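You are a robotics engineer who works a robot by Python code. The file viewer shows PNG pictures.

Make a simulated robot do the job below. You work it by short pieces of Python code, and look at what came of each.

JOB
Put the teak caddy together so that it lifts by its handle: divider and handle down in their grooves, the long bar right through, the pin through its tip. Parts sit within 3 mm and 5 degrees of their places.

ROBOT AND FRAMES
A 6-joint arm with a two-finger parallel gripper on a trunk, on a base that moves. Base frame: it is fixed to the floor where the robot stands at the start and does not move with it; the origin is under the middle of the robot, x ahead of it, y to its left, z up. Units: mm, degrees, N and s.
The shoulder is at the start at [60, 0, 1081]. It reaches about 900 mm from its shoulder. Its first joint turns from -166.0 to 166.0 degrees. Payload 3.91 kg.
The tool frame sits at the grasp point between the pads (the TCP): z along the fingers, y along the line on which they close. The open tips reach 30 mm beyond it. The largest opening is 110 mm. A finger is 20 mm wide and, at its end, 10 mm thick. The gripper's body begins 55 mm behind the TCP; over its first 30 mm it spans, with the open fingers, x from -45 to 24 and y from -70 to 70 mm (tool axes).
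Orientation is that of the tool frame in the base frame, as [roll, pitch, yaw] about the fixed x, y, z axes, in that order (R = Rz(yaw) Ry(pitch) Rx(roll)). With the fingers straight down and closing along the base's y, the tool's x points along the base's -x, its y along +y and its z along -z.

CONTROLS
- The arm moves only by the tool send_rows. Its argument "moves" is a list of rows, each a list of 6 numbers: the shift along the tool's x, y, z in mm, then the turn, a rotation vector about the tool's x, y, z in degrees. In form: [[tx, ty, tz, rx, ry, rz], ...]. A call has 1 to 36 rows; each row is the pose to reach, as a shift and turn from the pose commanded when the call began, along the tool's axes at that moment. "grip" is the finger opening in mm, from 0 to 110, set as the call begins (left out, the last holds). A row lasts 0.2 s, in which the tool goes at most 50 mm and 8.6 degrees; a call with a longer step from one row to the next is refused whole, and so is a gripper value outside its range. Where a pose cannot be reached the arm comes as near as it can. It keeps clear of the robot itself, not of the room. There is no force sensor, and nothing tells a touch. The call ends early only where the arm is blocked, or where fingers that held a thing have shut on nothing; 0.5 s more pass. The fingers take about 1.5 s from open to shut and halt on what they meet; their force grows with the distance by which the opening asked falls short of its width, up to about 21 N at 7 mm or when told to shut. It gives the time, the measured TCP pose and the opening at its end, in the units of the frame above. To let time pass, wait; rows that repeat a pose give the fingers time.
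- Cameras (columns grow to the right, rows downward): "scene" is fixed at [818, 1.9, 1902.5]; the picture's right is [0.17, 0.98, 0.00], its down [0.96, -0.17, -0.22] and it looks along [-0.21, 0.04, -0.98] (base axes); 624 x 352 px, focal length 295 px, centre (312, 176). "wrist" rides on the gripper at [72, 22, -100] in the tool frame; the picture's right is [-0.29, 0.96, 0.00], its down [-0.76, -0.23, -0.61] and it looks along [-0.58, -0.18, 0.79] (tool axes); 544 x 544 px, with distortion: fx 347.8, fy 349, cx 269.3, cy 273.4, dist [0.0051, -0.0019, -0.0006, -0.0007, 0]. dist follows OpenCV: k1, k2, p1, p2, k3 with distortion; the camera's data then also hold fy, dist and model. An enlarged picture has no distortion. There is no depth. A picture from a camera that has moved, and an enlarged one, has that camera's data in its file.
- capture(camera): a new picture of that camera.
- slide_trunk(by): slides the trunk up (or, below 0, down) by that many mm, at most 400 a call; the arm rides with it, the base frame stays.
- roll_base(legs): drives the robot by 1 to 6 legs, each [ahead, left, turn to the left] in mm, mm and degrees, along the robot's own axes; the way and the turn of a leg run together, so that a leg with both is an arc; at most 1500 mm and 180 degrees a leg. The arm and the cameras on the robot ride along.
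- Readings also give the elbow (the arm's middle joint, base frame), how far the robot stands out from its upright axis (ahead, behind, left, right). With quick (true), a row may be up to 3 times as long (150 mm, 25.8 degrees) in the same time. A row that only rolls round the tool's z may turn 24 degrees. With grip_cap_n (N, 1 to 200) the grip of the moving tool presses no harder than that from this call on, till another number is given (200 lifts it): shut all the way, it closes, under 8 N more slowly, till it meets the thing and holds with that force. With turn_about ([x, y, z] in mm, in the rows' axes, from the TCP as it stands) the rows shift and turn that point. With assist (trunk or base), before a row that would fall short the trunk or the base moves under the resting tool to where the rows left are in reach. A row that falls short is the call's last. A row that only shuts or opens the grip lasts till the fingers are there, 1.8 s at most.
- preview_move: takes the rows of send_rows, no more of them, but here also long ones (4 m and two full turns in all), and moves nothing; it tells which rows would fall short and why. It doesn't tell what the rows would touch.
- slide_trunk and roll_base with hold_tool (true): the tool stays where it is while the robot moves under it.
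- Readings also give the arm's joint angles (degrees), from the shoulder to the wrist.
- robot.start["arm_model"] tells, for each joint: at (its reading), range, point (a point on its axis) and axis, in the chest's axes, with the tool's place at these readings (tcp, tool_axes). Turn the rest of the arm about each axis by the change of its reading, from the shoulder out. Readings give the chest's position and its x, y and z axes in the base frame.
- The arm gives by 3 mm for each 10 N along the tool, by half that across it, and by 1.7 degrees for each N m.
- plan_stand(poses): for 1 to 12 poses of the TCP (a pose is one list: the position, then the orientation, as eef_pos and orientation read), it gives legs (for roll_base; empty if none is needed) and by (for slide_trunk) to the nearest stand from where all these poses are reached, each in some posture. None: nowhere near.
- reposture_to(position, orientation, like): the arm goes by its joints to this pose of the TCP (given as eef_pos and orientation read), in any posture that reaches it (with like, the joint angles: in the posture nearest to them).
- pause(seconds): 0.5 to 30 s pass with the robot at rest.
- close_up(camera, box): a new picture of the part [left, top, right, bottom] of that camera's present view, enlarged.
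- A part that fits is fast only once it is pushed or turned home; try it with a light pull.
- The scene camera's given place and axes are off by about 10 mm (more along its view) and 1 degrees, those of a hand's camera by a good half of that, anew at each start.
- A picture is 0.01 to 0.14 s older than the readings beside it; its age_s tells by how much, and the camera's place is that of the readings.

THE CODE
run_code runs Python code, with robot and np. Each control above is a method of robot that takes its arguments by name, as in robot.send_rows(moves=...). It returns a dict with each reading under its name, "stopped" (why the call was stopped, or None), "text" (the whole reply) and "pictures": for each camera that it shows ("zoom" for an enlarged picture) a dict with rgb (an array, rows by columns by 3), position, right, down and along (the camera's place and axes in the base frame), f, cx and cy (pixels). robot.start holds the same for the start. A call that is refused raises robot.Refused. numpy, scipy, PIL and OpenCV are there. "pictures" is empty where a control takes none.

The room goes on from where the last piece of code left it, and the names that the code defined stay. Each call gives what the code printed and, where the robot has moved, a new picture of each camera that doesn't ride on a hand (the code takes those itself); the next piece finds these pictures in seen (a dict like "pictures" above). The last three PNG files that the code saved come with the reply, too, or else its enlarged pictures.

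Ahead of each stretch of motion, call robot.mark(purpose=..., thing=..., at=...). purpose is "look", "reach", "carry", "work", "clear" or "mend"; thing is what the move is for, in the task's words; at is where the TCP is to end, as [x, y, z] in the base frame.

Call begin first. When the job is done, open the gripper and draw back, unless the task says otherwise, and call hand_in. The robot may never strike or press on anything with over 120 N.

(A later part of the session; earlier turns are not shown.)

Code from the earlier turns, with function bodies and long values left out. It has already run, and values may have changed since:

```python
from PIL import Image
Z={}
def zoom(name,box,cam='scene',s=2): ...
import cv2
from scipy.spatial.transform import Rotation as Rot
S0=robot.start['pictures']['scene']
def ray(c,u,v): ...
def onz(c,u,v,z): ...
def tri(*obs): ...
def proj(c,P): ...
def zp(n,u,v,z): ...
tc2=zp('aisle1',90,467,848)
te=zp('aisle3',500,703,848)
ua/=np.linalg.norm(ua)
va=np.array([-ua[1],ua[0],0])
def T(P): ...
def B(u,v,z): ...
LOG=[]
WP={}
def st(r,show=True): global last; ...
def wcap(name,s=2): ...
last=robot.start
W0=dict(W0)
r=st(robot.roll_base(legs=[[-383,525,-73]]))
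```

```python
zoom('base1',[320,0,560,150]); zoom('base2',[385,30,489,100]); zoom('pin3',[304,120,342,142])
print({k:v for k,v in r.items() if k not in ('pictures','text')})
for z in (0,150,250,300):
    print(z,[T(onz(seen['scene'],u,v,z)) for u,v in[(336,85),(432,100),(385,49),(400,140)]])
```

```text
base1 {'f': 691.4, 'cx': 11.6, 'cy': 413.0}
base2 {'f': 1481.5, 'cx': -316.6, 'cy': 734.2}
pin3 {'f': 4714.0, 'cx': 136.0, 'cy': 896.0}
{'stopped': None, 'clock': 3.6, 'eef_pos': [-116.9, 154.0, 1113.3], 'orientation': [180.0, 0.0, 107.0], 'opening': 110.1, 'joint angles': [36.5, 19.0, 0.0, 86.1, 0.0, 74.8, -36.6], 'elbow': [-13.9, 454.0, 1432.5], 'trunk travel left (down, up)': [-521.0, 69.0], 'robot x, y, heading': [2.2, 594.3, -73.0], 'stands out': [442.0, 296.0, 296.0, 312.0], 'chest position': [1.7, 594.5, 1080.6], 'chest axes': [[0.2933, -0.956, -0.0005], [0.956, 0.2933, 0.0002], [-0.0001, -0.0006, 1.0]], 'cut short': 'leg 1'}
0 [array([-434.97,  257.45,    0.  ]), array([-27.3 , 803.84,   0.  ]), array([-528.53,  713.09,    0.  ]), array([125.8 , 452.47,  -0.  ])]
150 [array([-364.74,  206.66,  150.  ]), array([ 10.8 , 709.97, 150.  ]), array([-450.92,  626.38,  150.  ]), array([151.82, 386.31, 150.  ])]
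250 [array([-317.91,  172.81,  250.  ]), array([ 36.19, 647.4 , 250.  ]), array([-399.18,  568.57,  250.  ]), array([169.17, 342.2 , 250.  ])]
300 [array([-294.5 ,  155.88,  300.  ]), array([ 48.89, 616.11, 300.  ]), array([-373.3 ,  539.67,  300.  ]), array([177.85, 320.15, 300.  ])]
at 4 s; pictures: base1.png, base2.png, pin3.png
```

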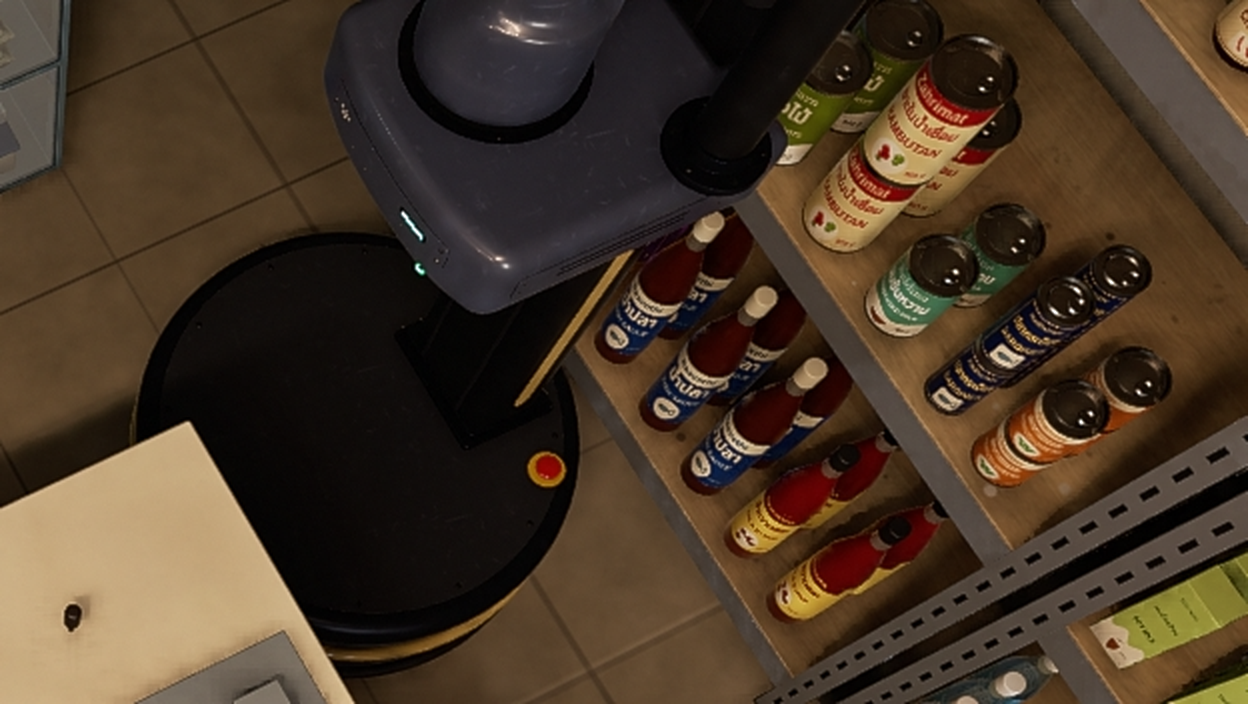

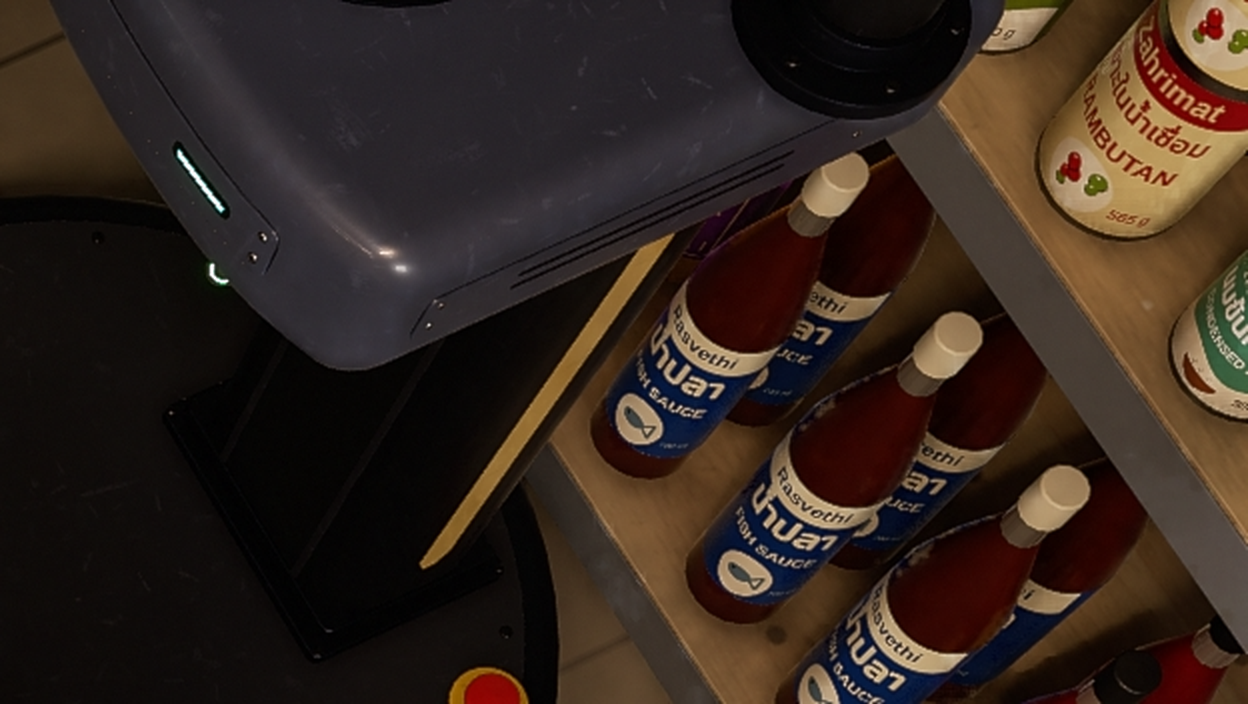

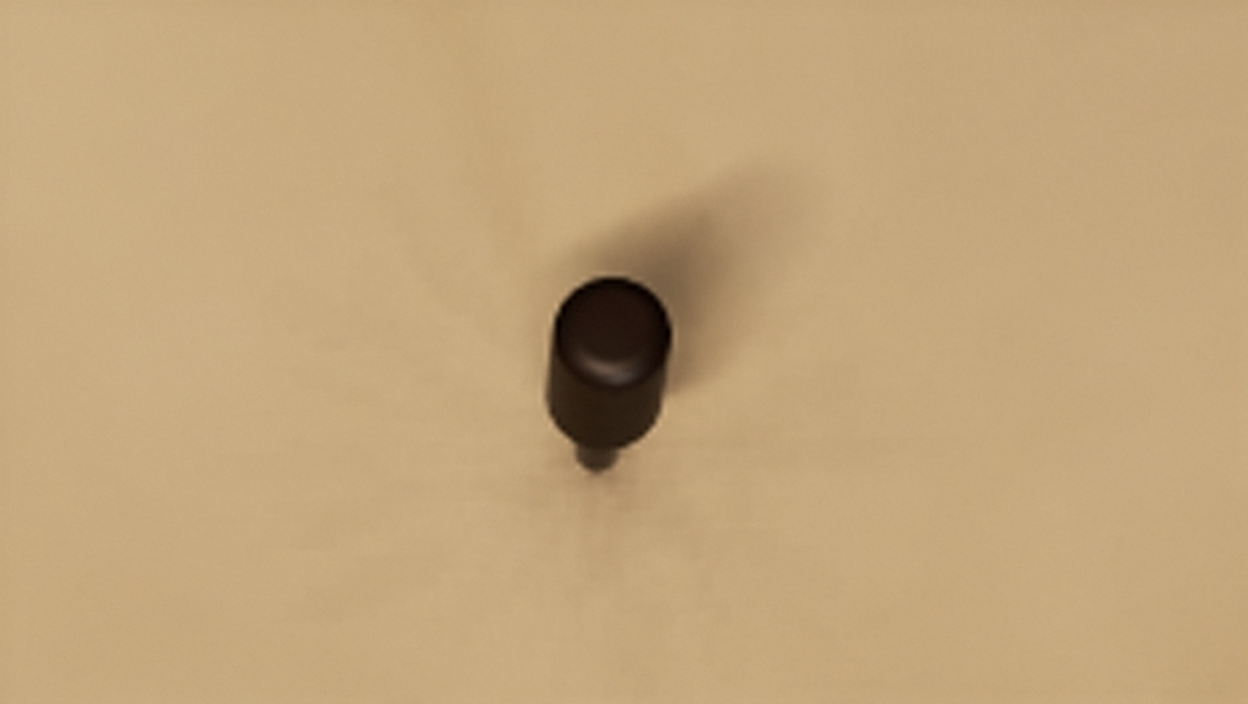

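```python
r=st(robot.roll_base(legs=[[72,622,0]]))
print(T([*r['robot x, y, heading'][:2],0]),T(r['chest position']))
w=wcap('w2')
```

```text
clock: 7.2
eef_pos: [517.5, 273.2, 1111.1]
orientation: [-180.0, 0.1, 107.2]
opening: 110.1
joint angles: [36.5, 19.0, 0.0, 86.1, 0.0, 74.8, -36.6]
elbow: [623.3, 571.7, 1436.2]
trunk travel left (down, up): [-521.0, 69.0]
robot x, y, heading: [634.1, 716.7, -73.0]
stands out: [441.0, 296.0, 296.0, 312.0]
chest position: [636.7, 714.6, 1079.9]
chest axes: [[0.2949, -0.9555, -0.0003], [0.9555, 0.2949, 0.0002], [-0.0001, -0.0003, 1.0]]
stopped None T tcp [ 247.02  -39.84 1111.1 ]
[487.32 350.73   0.  ] [ 489.2   347.96 1079.9 ]
at 7 s; pictures: scene, w2.png
```

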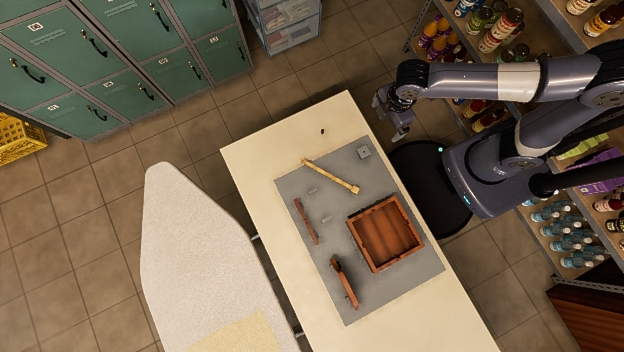

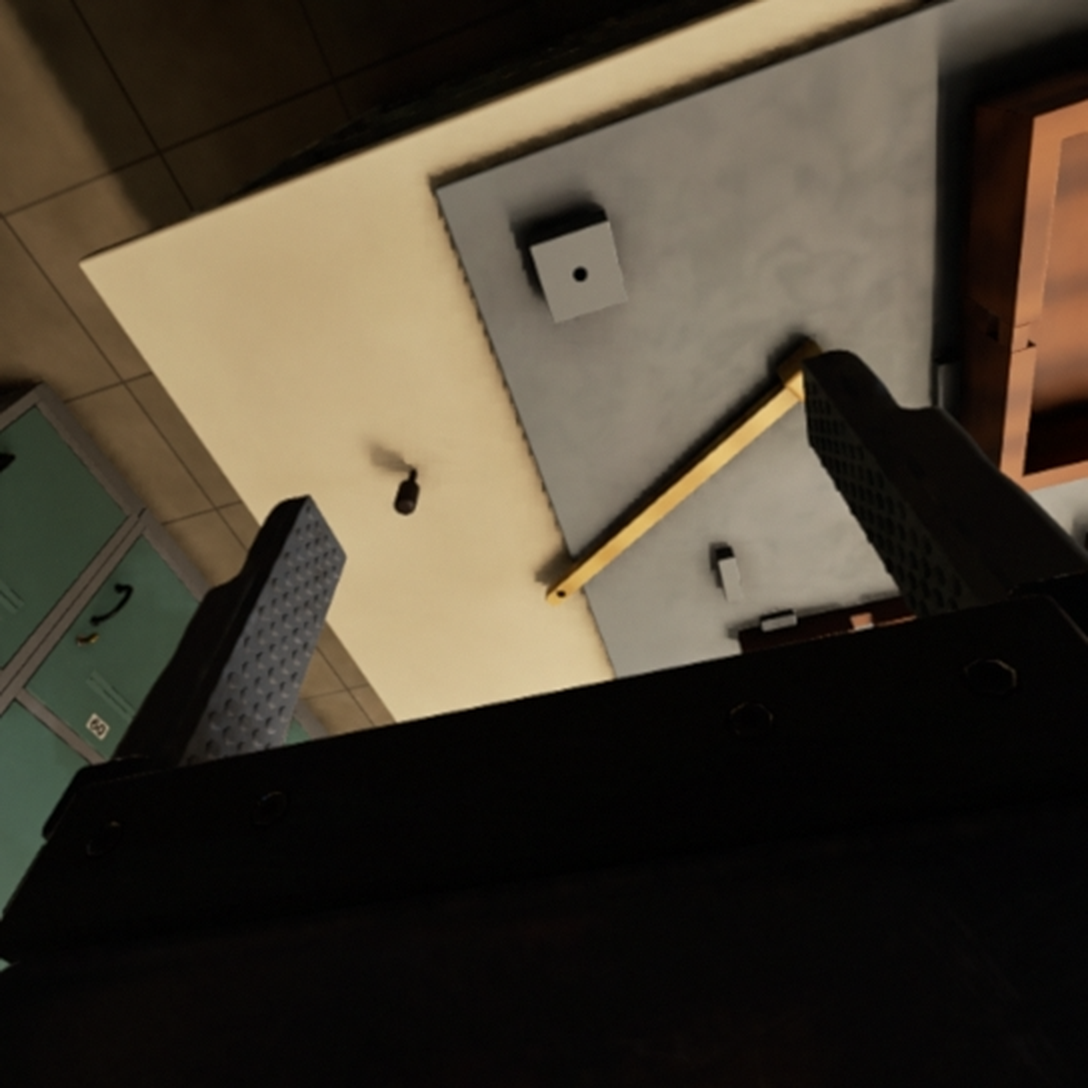

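```python
import time
t=time.time()
zoom('w2_hole',[454,120,544,210],cam='wrist'); zoom('w2_pin',[160,200,250,290],cam='wrist'); zoom('w2_div',[360,260,470,370],cam='wrist')
print(time.time()-t)
for n in ('w2_hole','w2_pin'): print({k:v for k,v in Z[n].items() if k!='rgb'})
print({k:v for k,v in WP['w2'].items() if k!='rgb'})
```

```text
w2_hole {'f': 2104.5, 'cx': -1116.5, 'cy': 923.9}
w2_pin {'f': 2104.5, 'cx': 660.5, 'cy': 442.8}
w2_div {'f': 1720.4, 'cx': -448.8, 'cy': 66.8}
2.816026449203491
{'position': array([ 518.6,  348.1, 1213.7]), 'right': array([ 1.  ,  0.01, -0.  ]), 'down': array([ 0.  , -0.79,  0.61]), 'along': array([ 0.  , -0.61, -0.79]), 'f': 2104.5, 'cx': -1116.5, 'cy': 923.9, 'age_s': 0.017}
{'position': array([ 518.6,  348.1, 1213.7]), 'right': array([ 1.  ,  0.01, -0.  ]), 'down': array([ 0.  , -0.79,  0.61]), 'along': array([ 0.  , -0.61, -0.79]), 'f': 2104.5, 'cx': 660.5, 'cy': 442.8, 'age_s': 0.017}
{'position': array([ 518.6,  348.1, 1213.7]), 'right': array([ 1.  ,  0.01, -0.  ]), 'down': array([ 0.  , -0.79,  0.61]), 'along': array([ 0.  , -0.61, -0.79]), 'f': 347.8, 'cx': 269.3, 'cy': 273.4, 'fy': 349.0, 'dist': array([ 0.01, -0.  , -0.  , -0.  ,  0.  ]), 'model': 'radial', 'age_s': 0.017, 'eef': array([ 517.5,  273.2, 1111.1]), 'ori': array([-180. ,    0.1,  107.2])}
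at 7 s; pictures: w2_hole.png, w2_pin.png, w2_div.png
```

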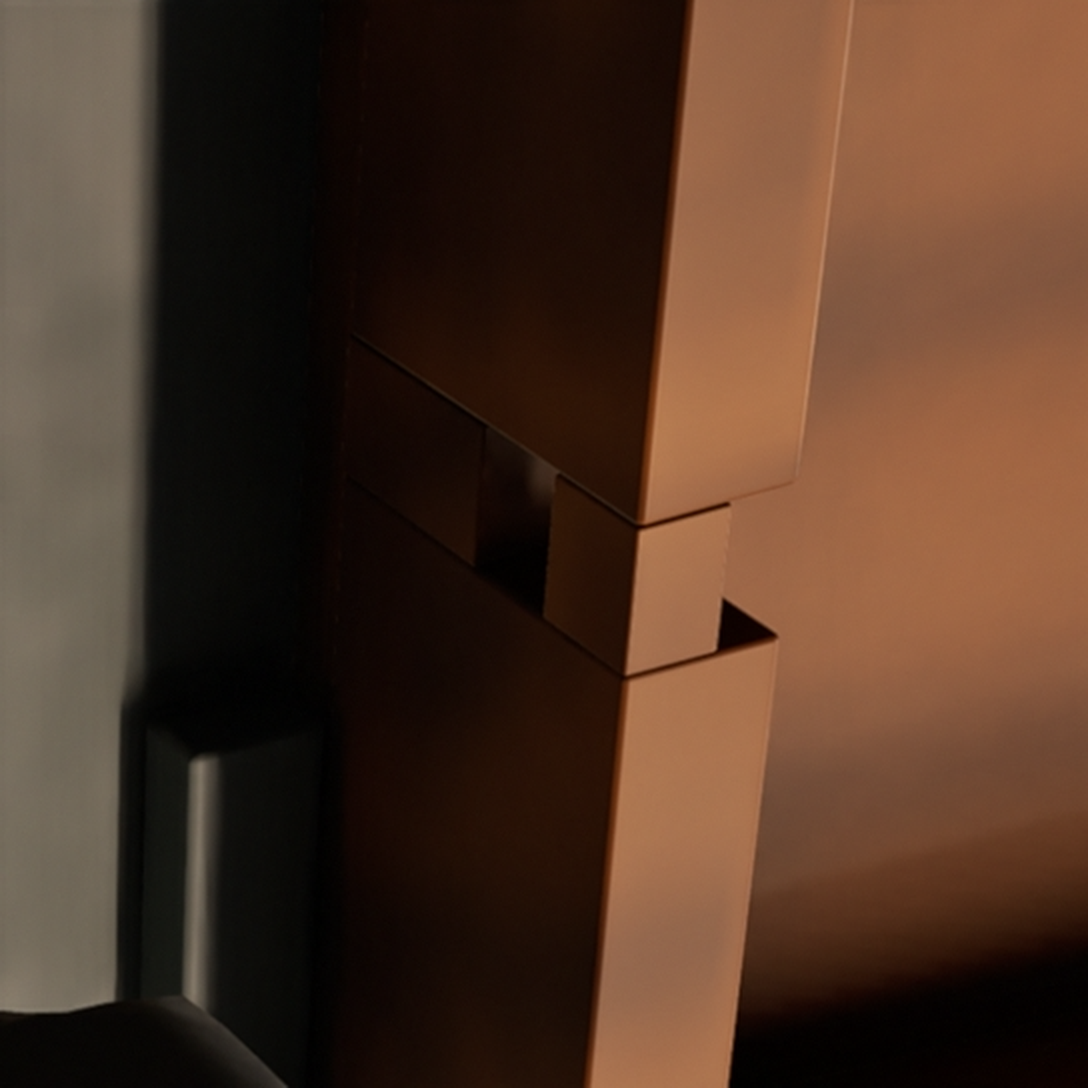

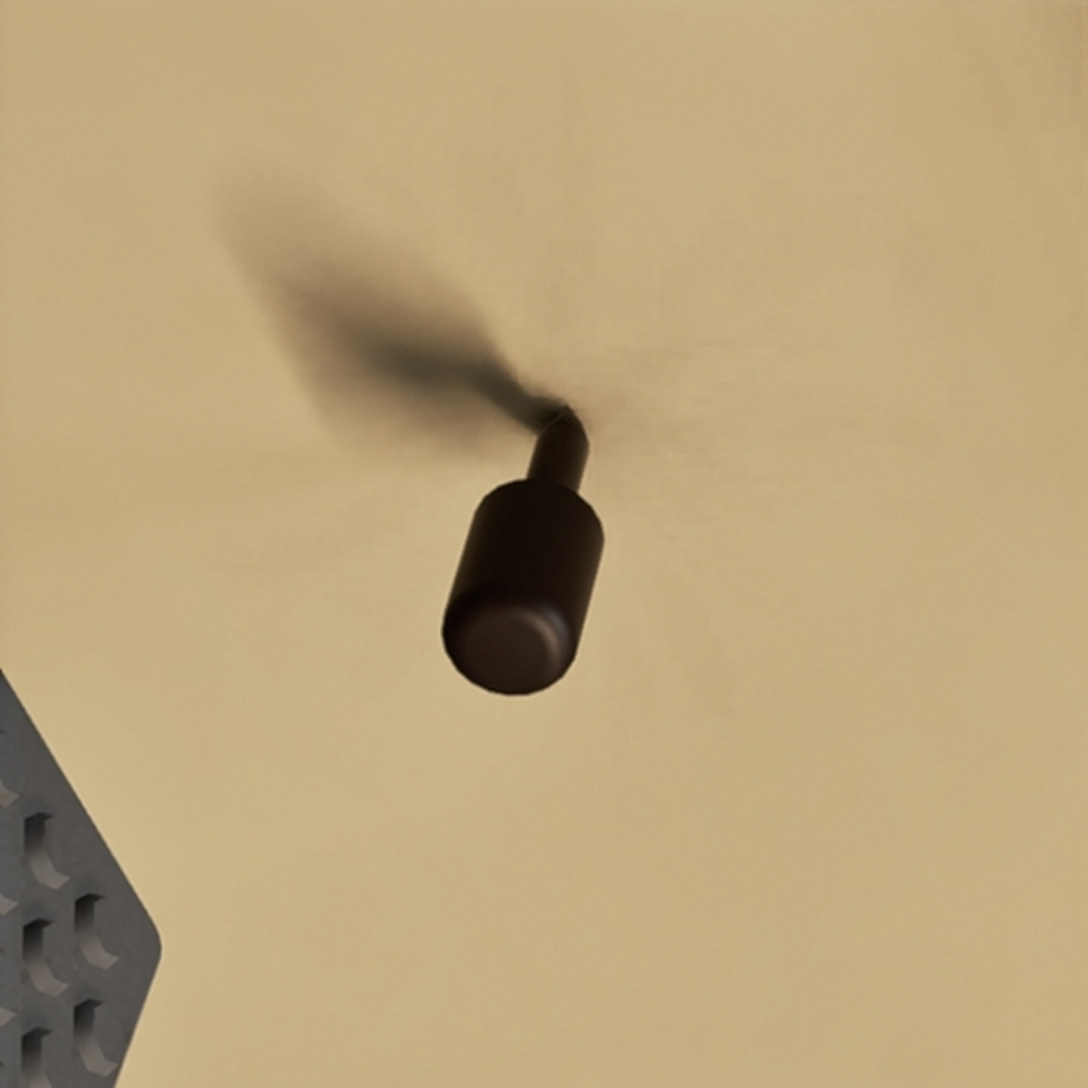

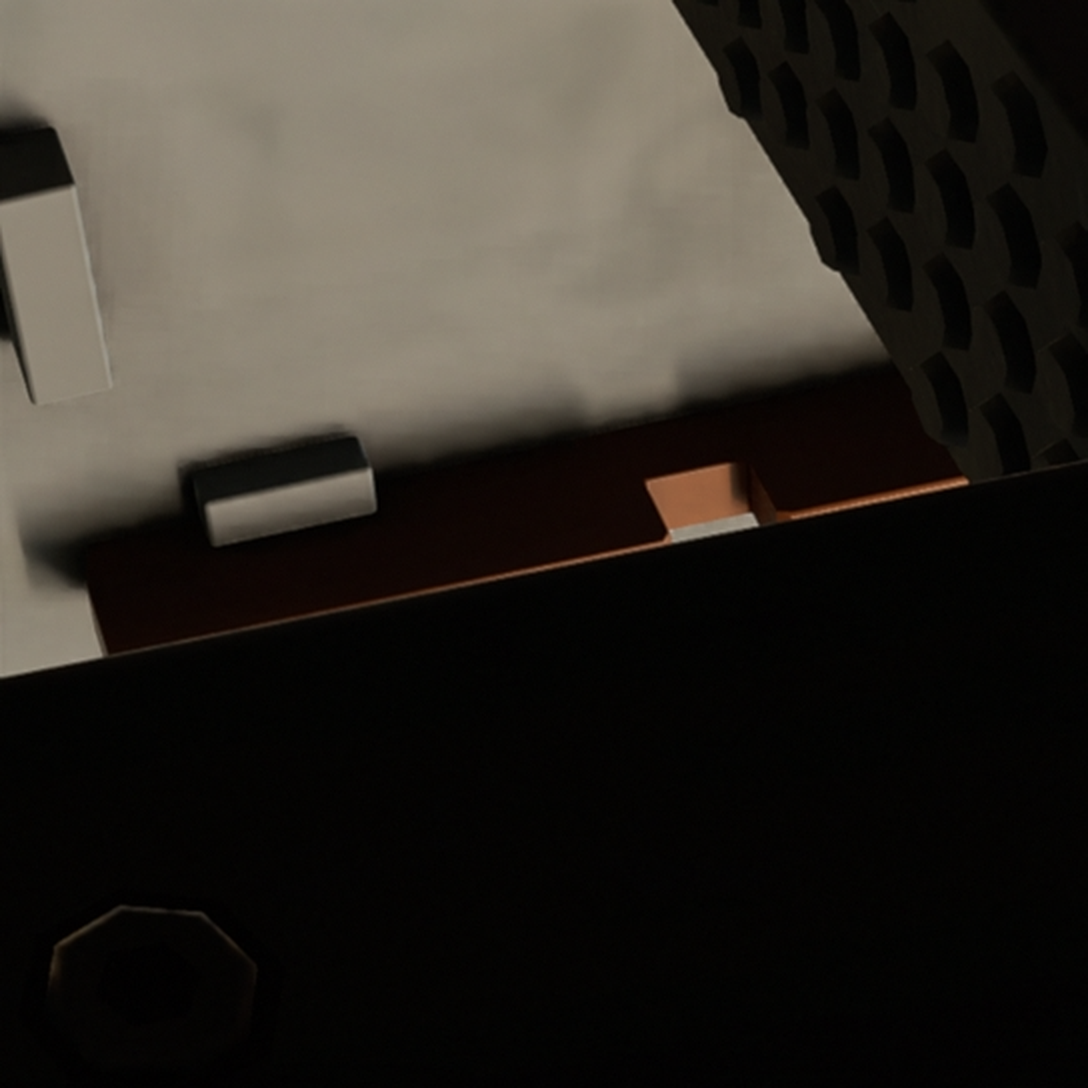

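```python
import pickle
M={}
def mosaic(name,cam,box=None):
    if cam=='wrist':
        box=box or [0,0,544,390]; tw,th=90,90; F=2100.; c0=(269.3,273.4); f0=348.2; lim=(544,544)
    else:
        box=box or [268,118,452,332]; tw,th=104,58; F=1768.; c0=(312,176); f0=294.6; lim=(624,352)
    s=F/f0; Wd=int((box[2]-box[0])*s); Hd=int((box[3]-box[1])*s)
    cx=(c0[0]-box[0])*s; cy=(c0[1]-box[1])*s
    acc=np.zeros((Hd,Wd,3),np.float32); wt=np.zeros((Hd,Wd),np.float32)
    nx=max(1,int(np.ceil((box[2]-box[0]-4)/(tw-4)))); ny=max(1,int(np.ceil((box[3]-box[1]-4)/(th-4))))
    for y in np.linspace(box[1],max(box[1],box[3]-th),ny):
        for x in np.linspace(box[0],max(box[0],box[2]-tw),nx):
            x0=min(int(round(x)),lim[0]-tw); y0=min(int(round(y)),lim[1]-th)
            z=robot.close_up(camera=cam,box=[x0,y0,x0+tw,y0+th])['pictures']['zoom']
            k=F/z['f']; A=np.array([[k,0,cx-k*(z['cx']-.5)],[0,k,cy-k*(z['cy']-.5)]])
            h,w=z['rgb'].shape[:2]
            m=np.minimum(np.minimum(np.arange(h),np.arange(h)[::-1])[:,None],np.minimum(np.arange(w),np.arange(w)[::-1])[None,:]).clip(0,25).astype(np.float32)+1e-3
            mm=cv2.warpAffine(m,A,(Wd,Hd)); im=cv2.warpAffine(z['rgb'].astype(np.float32),A,(Wd,Hd),flags=cv2.INTER_CUBIC,borderMode=cv2.BORDER_REPLICATE)
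            acc+=im*mm[...,None]; wt+=mm
    img=(acc/np.maximum(wt,1e-6)[...,None]).clip(0,255).astype(np.uint8)
    M[name]=dict(rgb=img,f=F,cx=cx,cy=cy,position=np.array(z['position']),right=np.array(z['right']),down=np.array(z['down']),along=np.array(z['along']),cam=cam,eef=np.array(last['eef_pos']),ori=np.array(last['orientation']),opening=last['opening'])
    M[name]['raw']={k:M[name][k].copy() for k in('position','right','down','along')}
    return M[name]
from PIL import ImageDraw
def show(name,box=None,out=None,size=1100,gamma=1.0,segs=None,pts=None,grid=True):
    m=M[name]; img=m['rgb']; H,W=img.shape[:2]
    box=[int(b) for b in (box if box is not None else [0,0,W,H])]
    im=Image.fromarray((255*(img/255.)**gamma).astype(np.uint8) if gamma!=1 else img).crop(box)
    k=size/max(im.size); im=im.resize((int(round(im.width*k)),int(round(im.height*k))),Image.LANCZOS); d=ImageDraw.Draw(im)
    tr=lambda p:((p[0]+.5-box[0])*k,(p[1]+.5-box[1])*k)
    if grid:
        stp=[s for s in(10,20,50,100,200,500) if s*k>=60][0]
        for x in range(-(-box[0]//stp)*stp,box[2],stp): X=tr((x,0))[0]; d.line([X,0,X,10],fill=(0,255,255)); d.text((X+2,10),str(x),fill=(0,255,255))
        for y in range(-(-box[1]//stp)*stp,box[3],stp): Y=tr((0,y))[1]; d.line([0,Y,10,Y],fill=(0,255,255)); d.text((12,Y-4),str(y),fill=(0,255,255))
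    for sg in (segs if segs is not None else []):
        P=np.array(sg[:2],float)
        if ((P-m['position'])@m['along']<5).any(): continue
        a,b=proj(m,P); d.line([*tr(a),*tr(b)],fill=sg[2] if len(sg)>2 else (0,255,0))
    for p in (pts if pts is not None else []):
        x,y=tr(p); d.ellipse([x-2,y-2,x+2,y+2],outline=(255,0,255))
    im.save((out or name)+'.png'); return k
t=time.time()
mosaic('W2','wrist'); mosaic('S2','scene',[268,70,452,332]); print(time.time()-t)
print(show('W2',size=1640,gamma=.7),show('S2',size=1572,gamma=.8),M['W2']['rgb'].shape,M['S2']['rgb'].shape)
```

```text
39.16297650337219
0.5 1.0 (2352, 3280, 3) (1572, 1104, 3)
at 7 s; pictures: W2.png, S2.png
```

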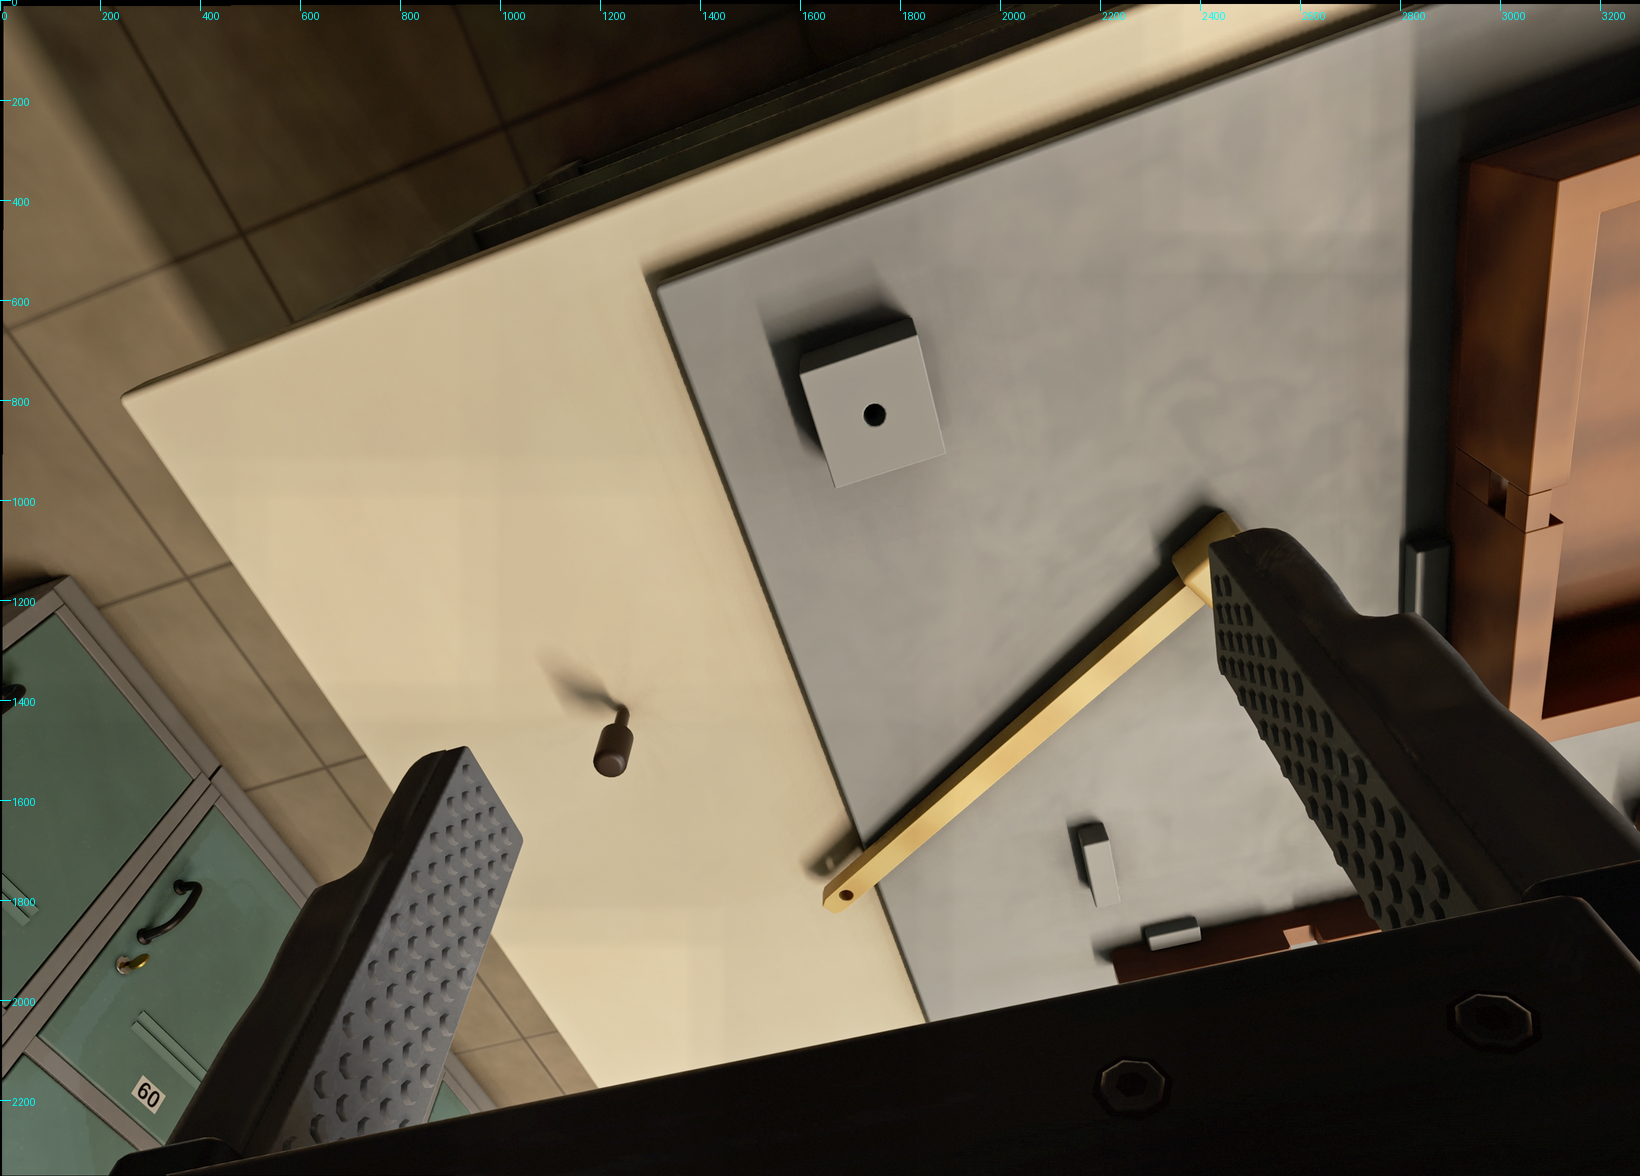

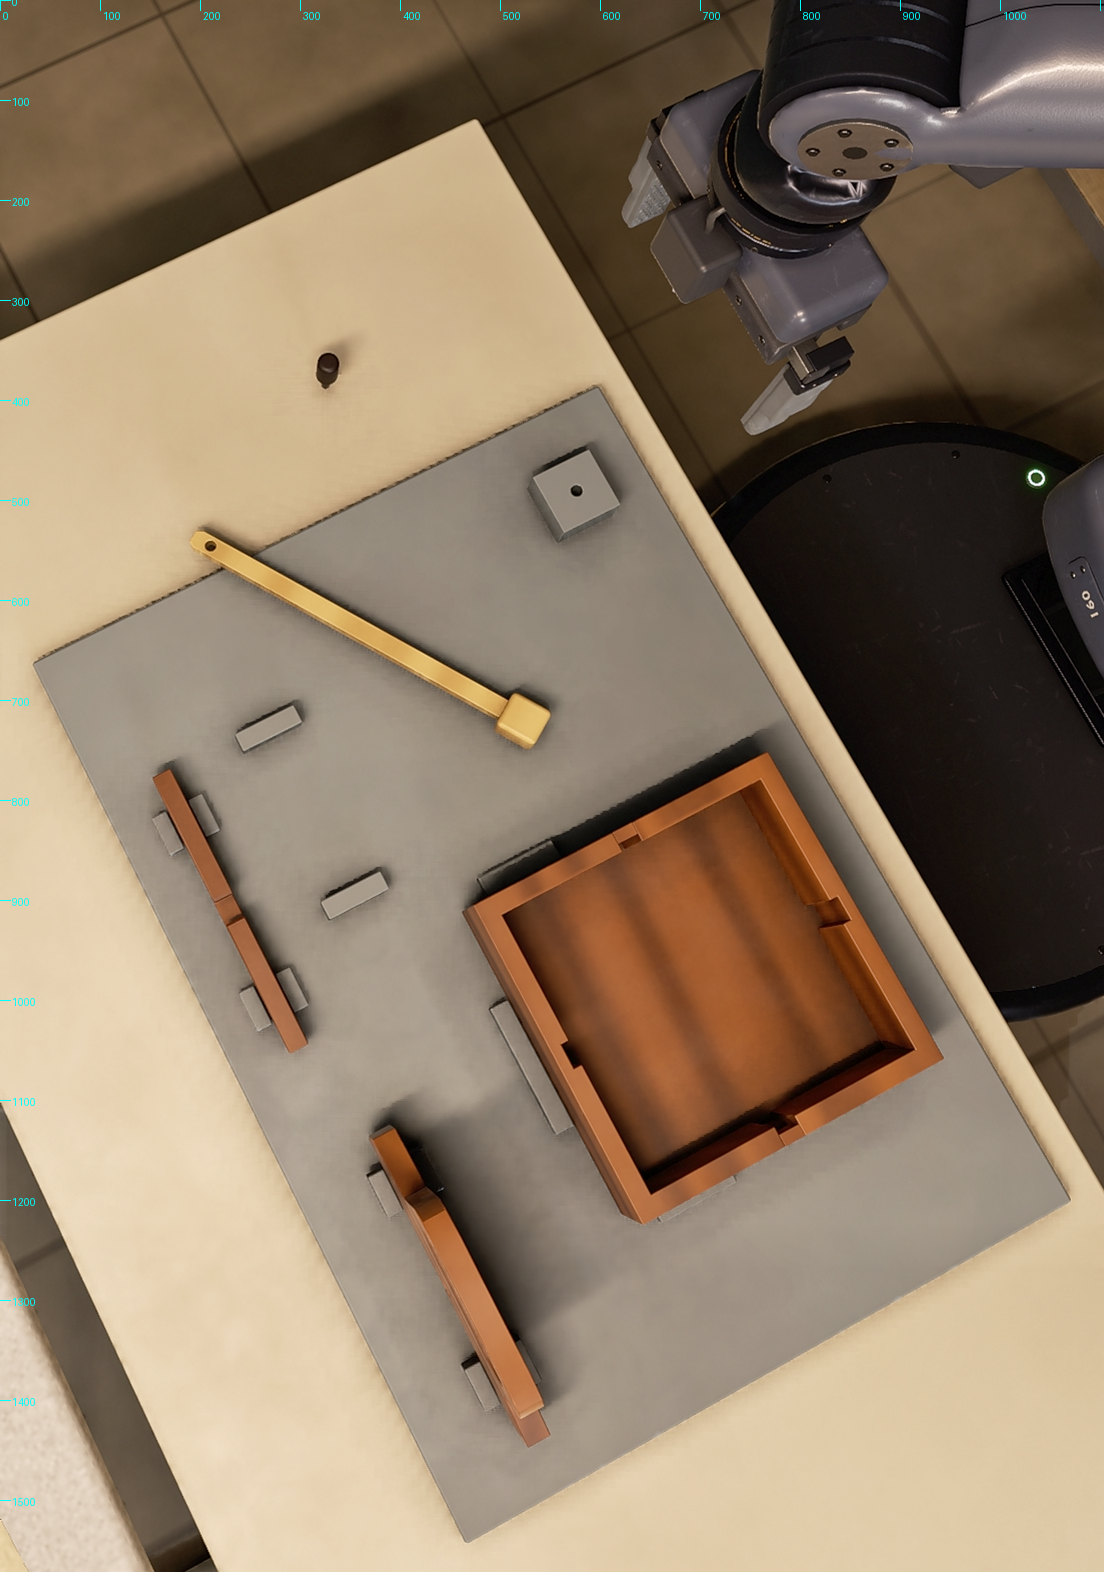

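```python
show('W2',[780,1440,1140,1800],'a',size=1080,gamma=.6); show('W2',[2300,1020,2660,1380],'b',size=1080,gamma=.5); show('S2',[590,170,860,440],'c',size=1080,gamma=.7)
def Rof(o): return Rot.from_euler('xyz',o,degrees=True).as_matrix()
for n in ('w0','w1','w2'):
    w=WP[n]; R=Rof(w['ori']); print(np.round(R.T@(w['position']-w['eef']),2).tolist(),np.round(R.T@np.stack([w['right'],w['down'],w['along']],1),4).T.tolist())
W,S=M['W2'],M['S2']
pairs=dict(tc=((242,799),(476,119)),mat=((1314,576),(599,387)),hh=((1749,829),(576,490)),h1=((1601,751),(533,478)),h2=((1834,671),(589,451)),h3=((1890,906),(619,504)),h4=((1671,975),(563,532)),
 bh=((1692,1790),(210,546)),bc=((3119,362),(767,753)),bi=((3200,426),(761,780)),bi2=((3084,1438),(502,914)),r1=((2168,1694),(295,704)),r2=((2214,1682),(302,720)),r3=((2239,1804),(244,751)),r4=((2192,1812),(236,735)),d1=((2236,1966),(170,769)))
for k,(a,b) in pairs.items():
    P,e=tri((W,*a),(S,*b)); print(k,T(P),e)
```

```text
[69.96, 23.3, -100.56] [[-0.2907, 0.9568, 0.003], [-0.7603, -0.2291, -0.6078], [-0.5808, -0.1789, 0.7941]]
[71.61, 23.67, -98.5] [[-0.288, 0.9576, -0.0001], [-0.76, -0.2286, -0.6084], [-0.5828, -0.1751, 0.7936]]
[71.05, 23.2, -102.72] [[-0.2903, 0.957, 0.0011], [-0.7613, -0.2302, -0.6062], [-0.5798, -0.1768, 0.7953]]
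tc [ -0.17   2.28 830.85] [6.82, 6.82]
mat [201.27 -18.86 848.14] [2.45, 2.45]
hh [257.84 -70.43 867.95] [2.59, 2.59]
h1 [228.89 -69.87 799.61] [6.74, 6.74]
h2 [260.3  -52.64 892.51] [19.31, 19.31]
h3 [280.89 -69.36 919.04] [3.11, 3.11]
h4 [256.97 -89.61 856.78] [16.02, 16.02]
bh [ 186.45 -283.82  845.88] [6.29, 6.29]
bc [448.58 -56.72 890.91] [0.34, 0.34]
bi [460.41 -67.77 890.39] [0.12, 0.12]
bi2 [ 462.24 -235.91  890.1 ] [2.86, 2.86]
r1 [ 297.74 -281.9   851.38] [4.75, 4.75]
r2 [ 308.11 -282.42  850.19] [4.69, 4.69]
r3 [ 309.19 -322.01  848.49] [5.0, 5.0]
r4 [ 298.35 -321.95  847.94] [5.11, 5.11]
d1 [ 300.82 -366.69  856.97] [5.69, 5.69]
at 7 s; pictures: a.png, b.png, c.png
```

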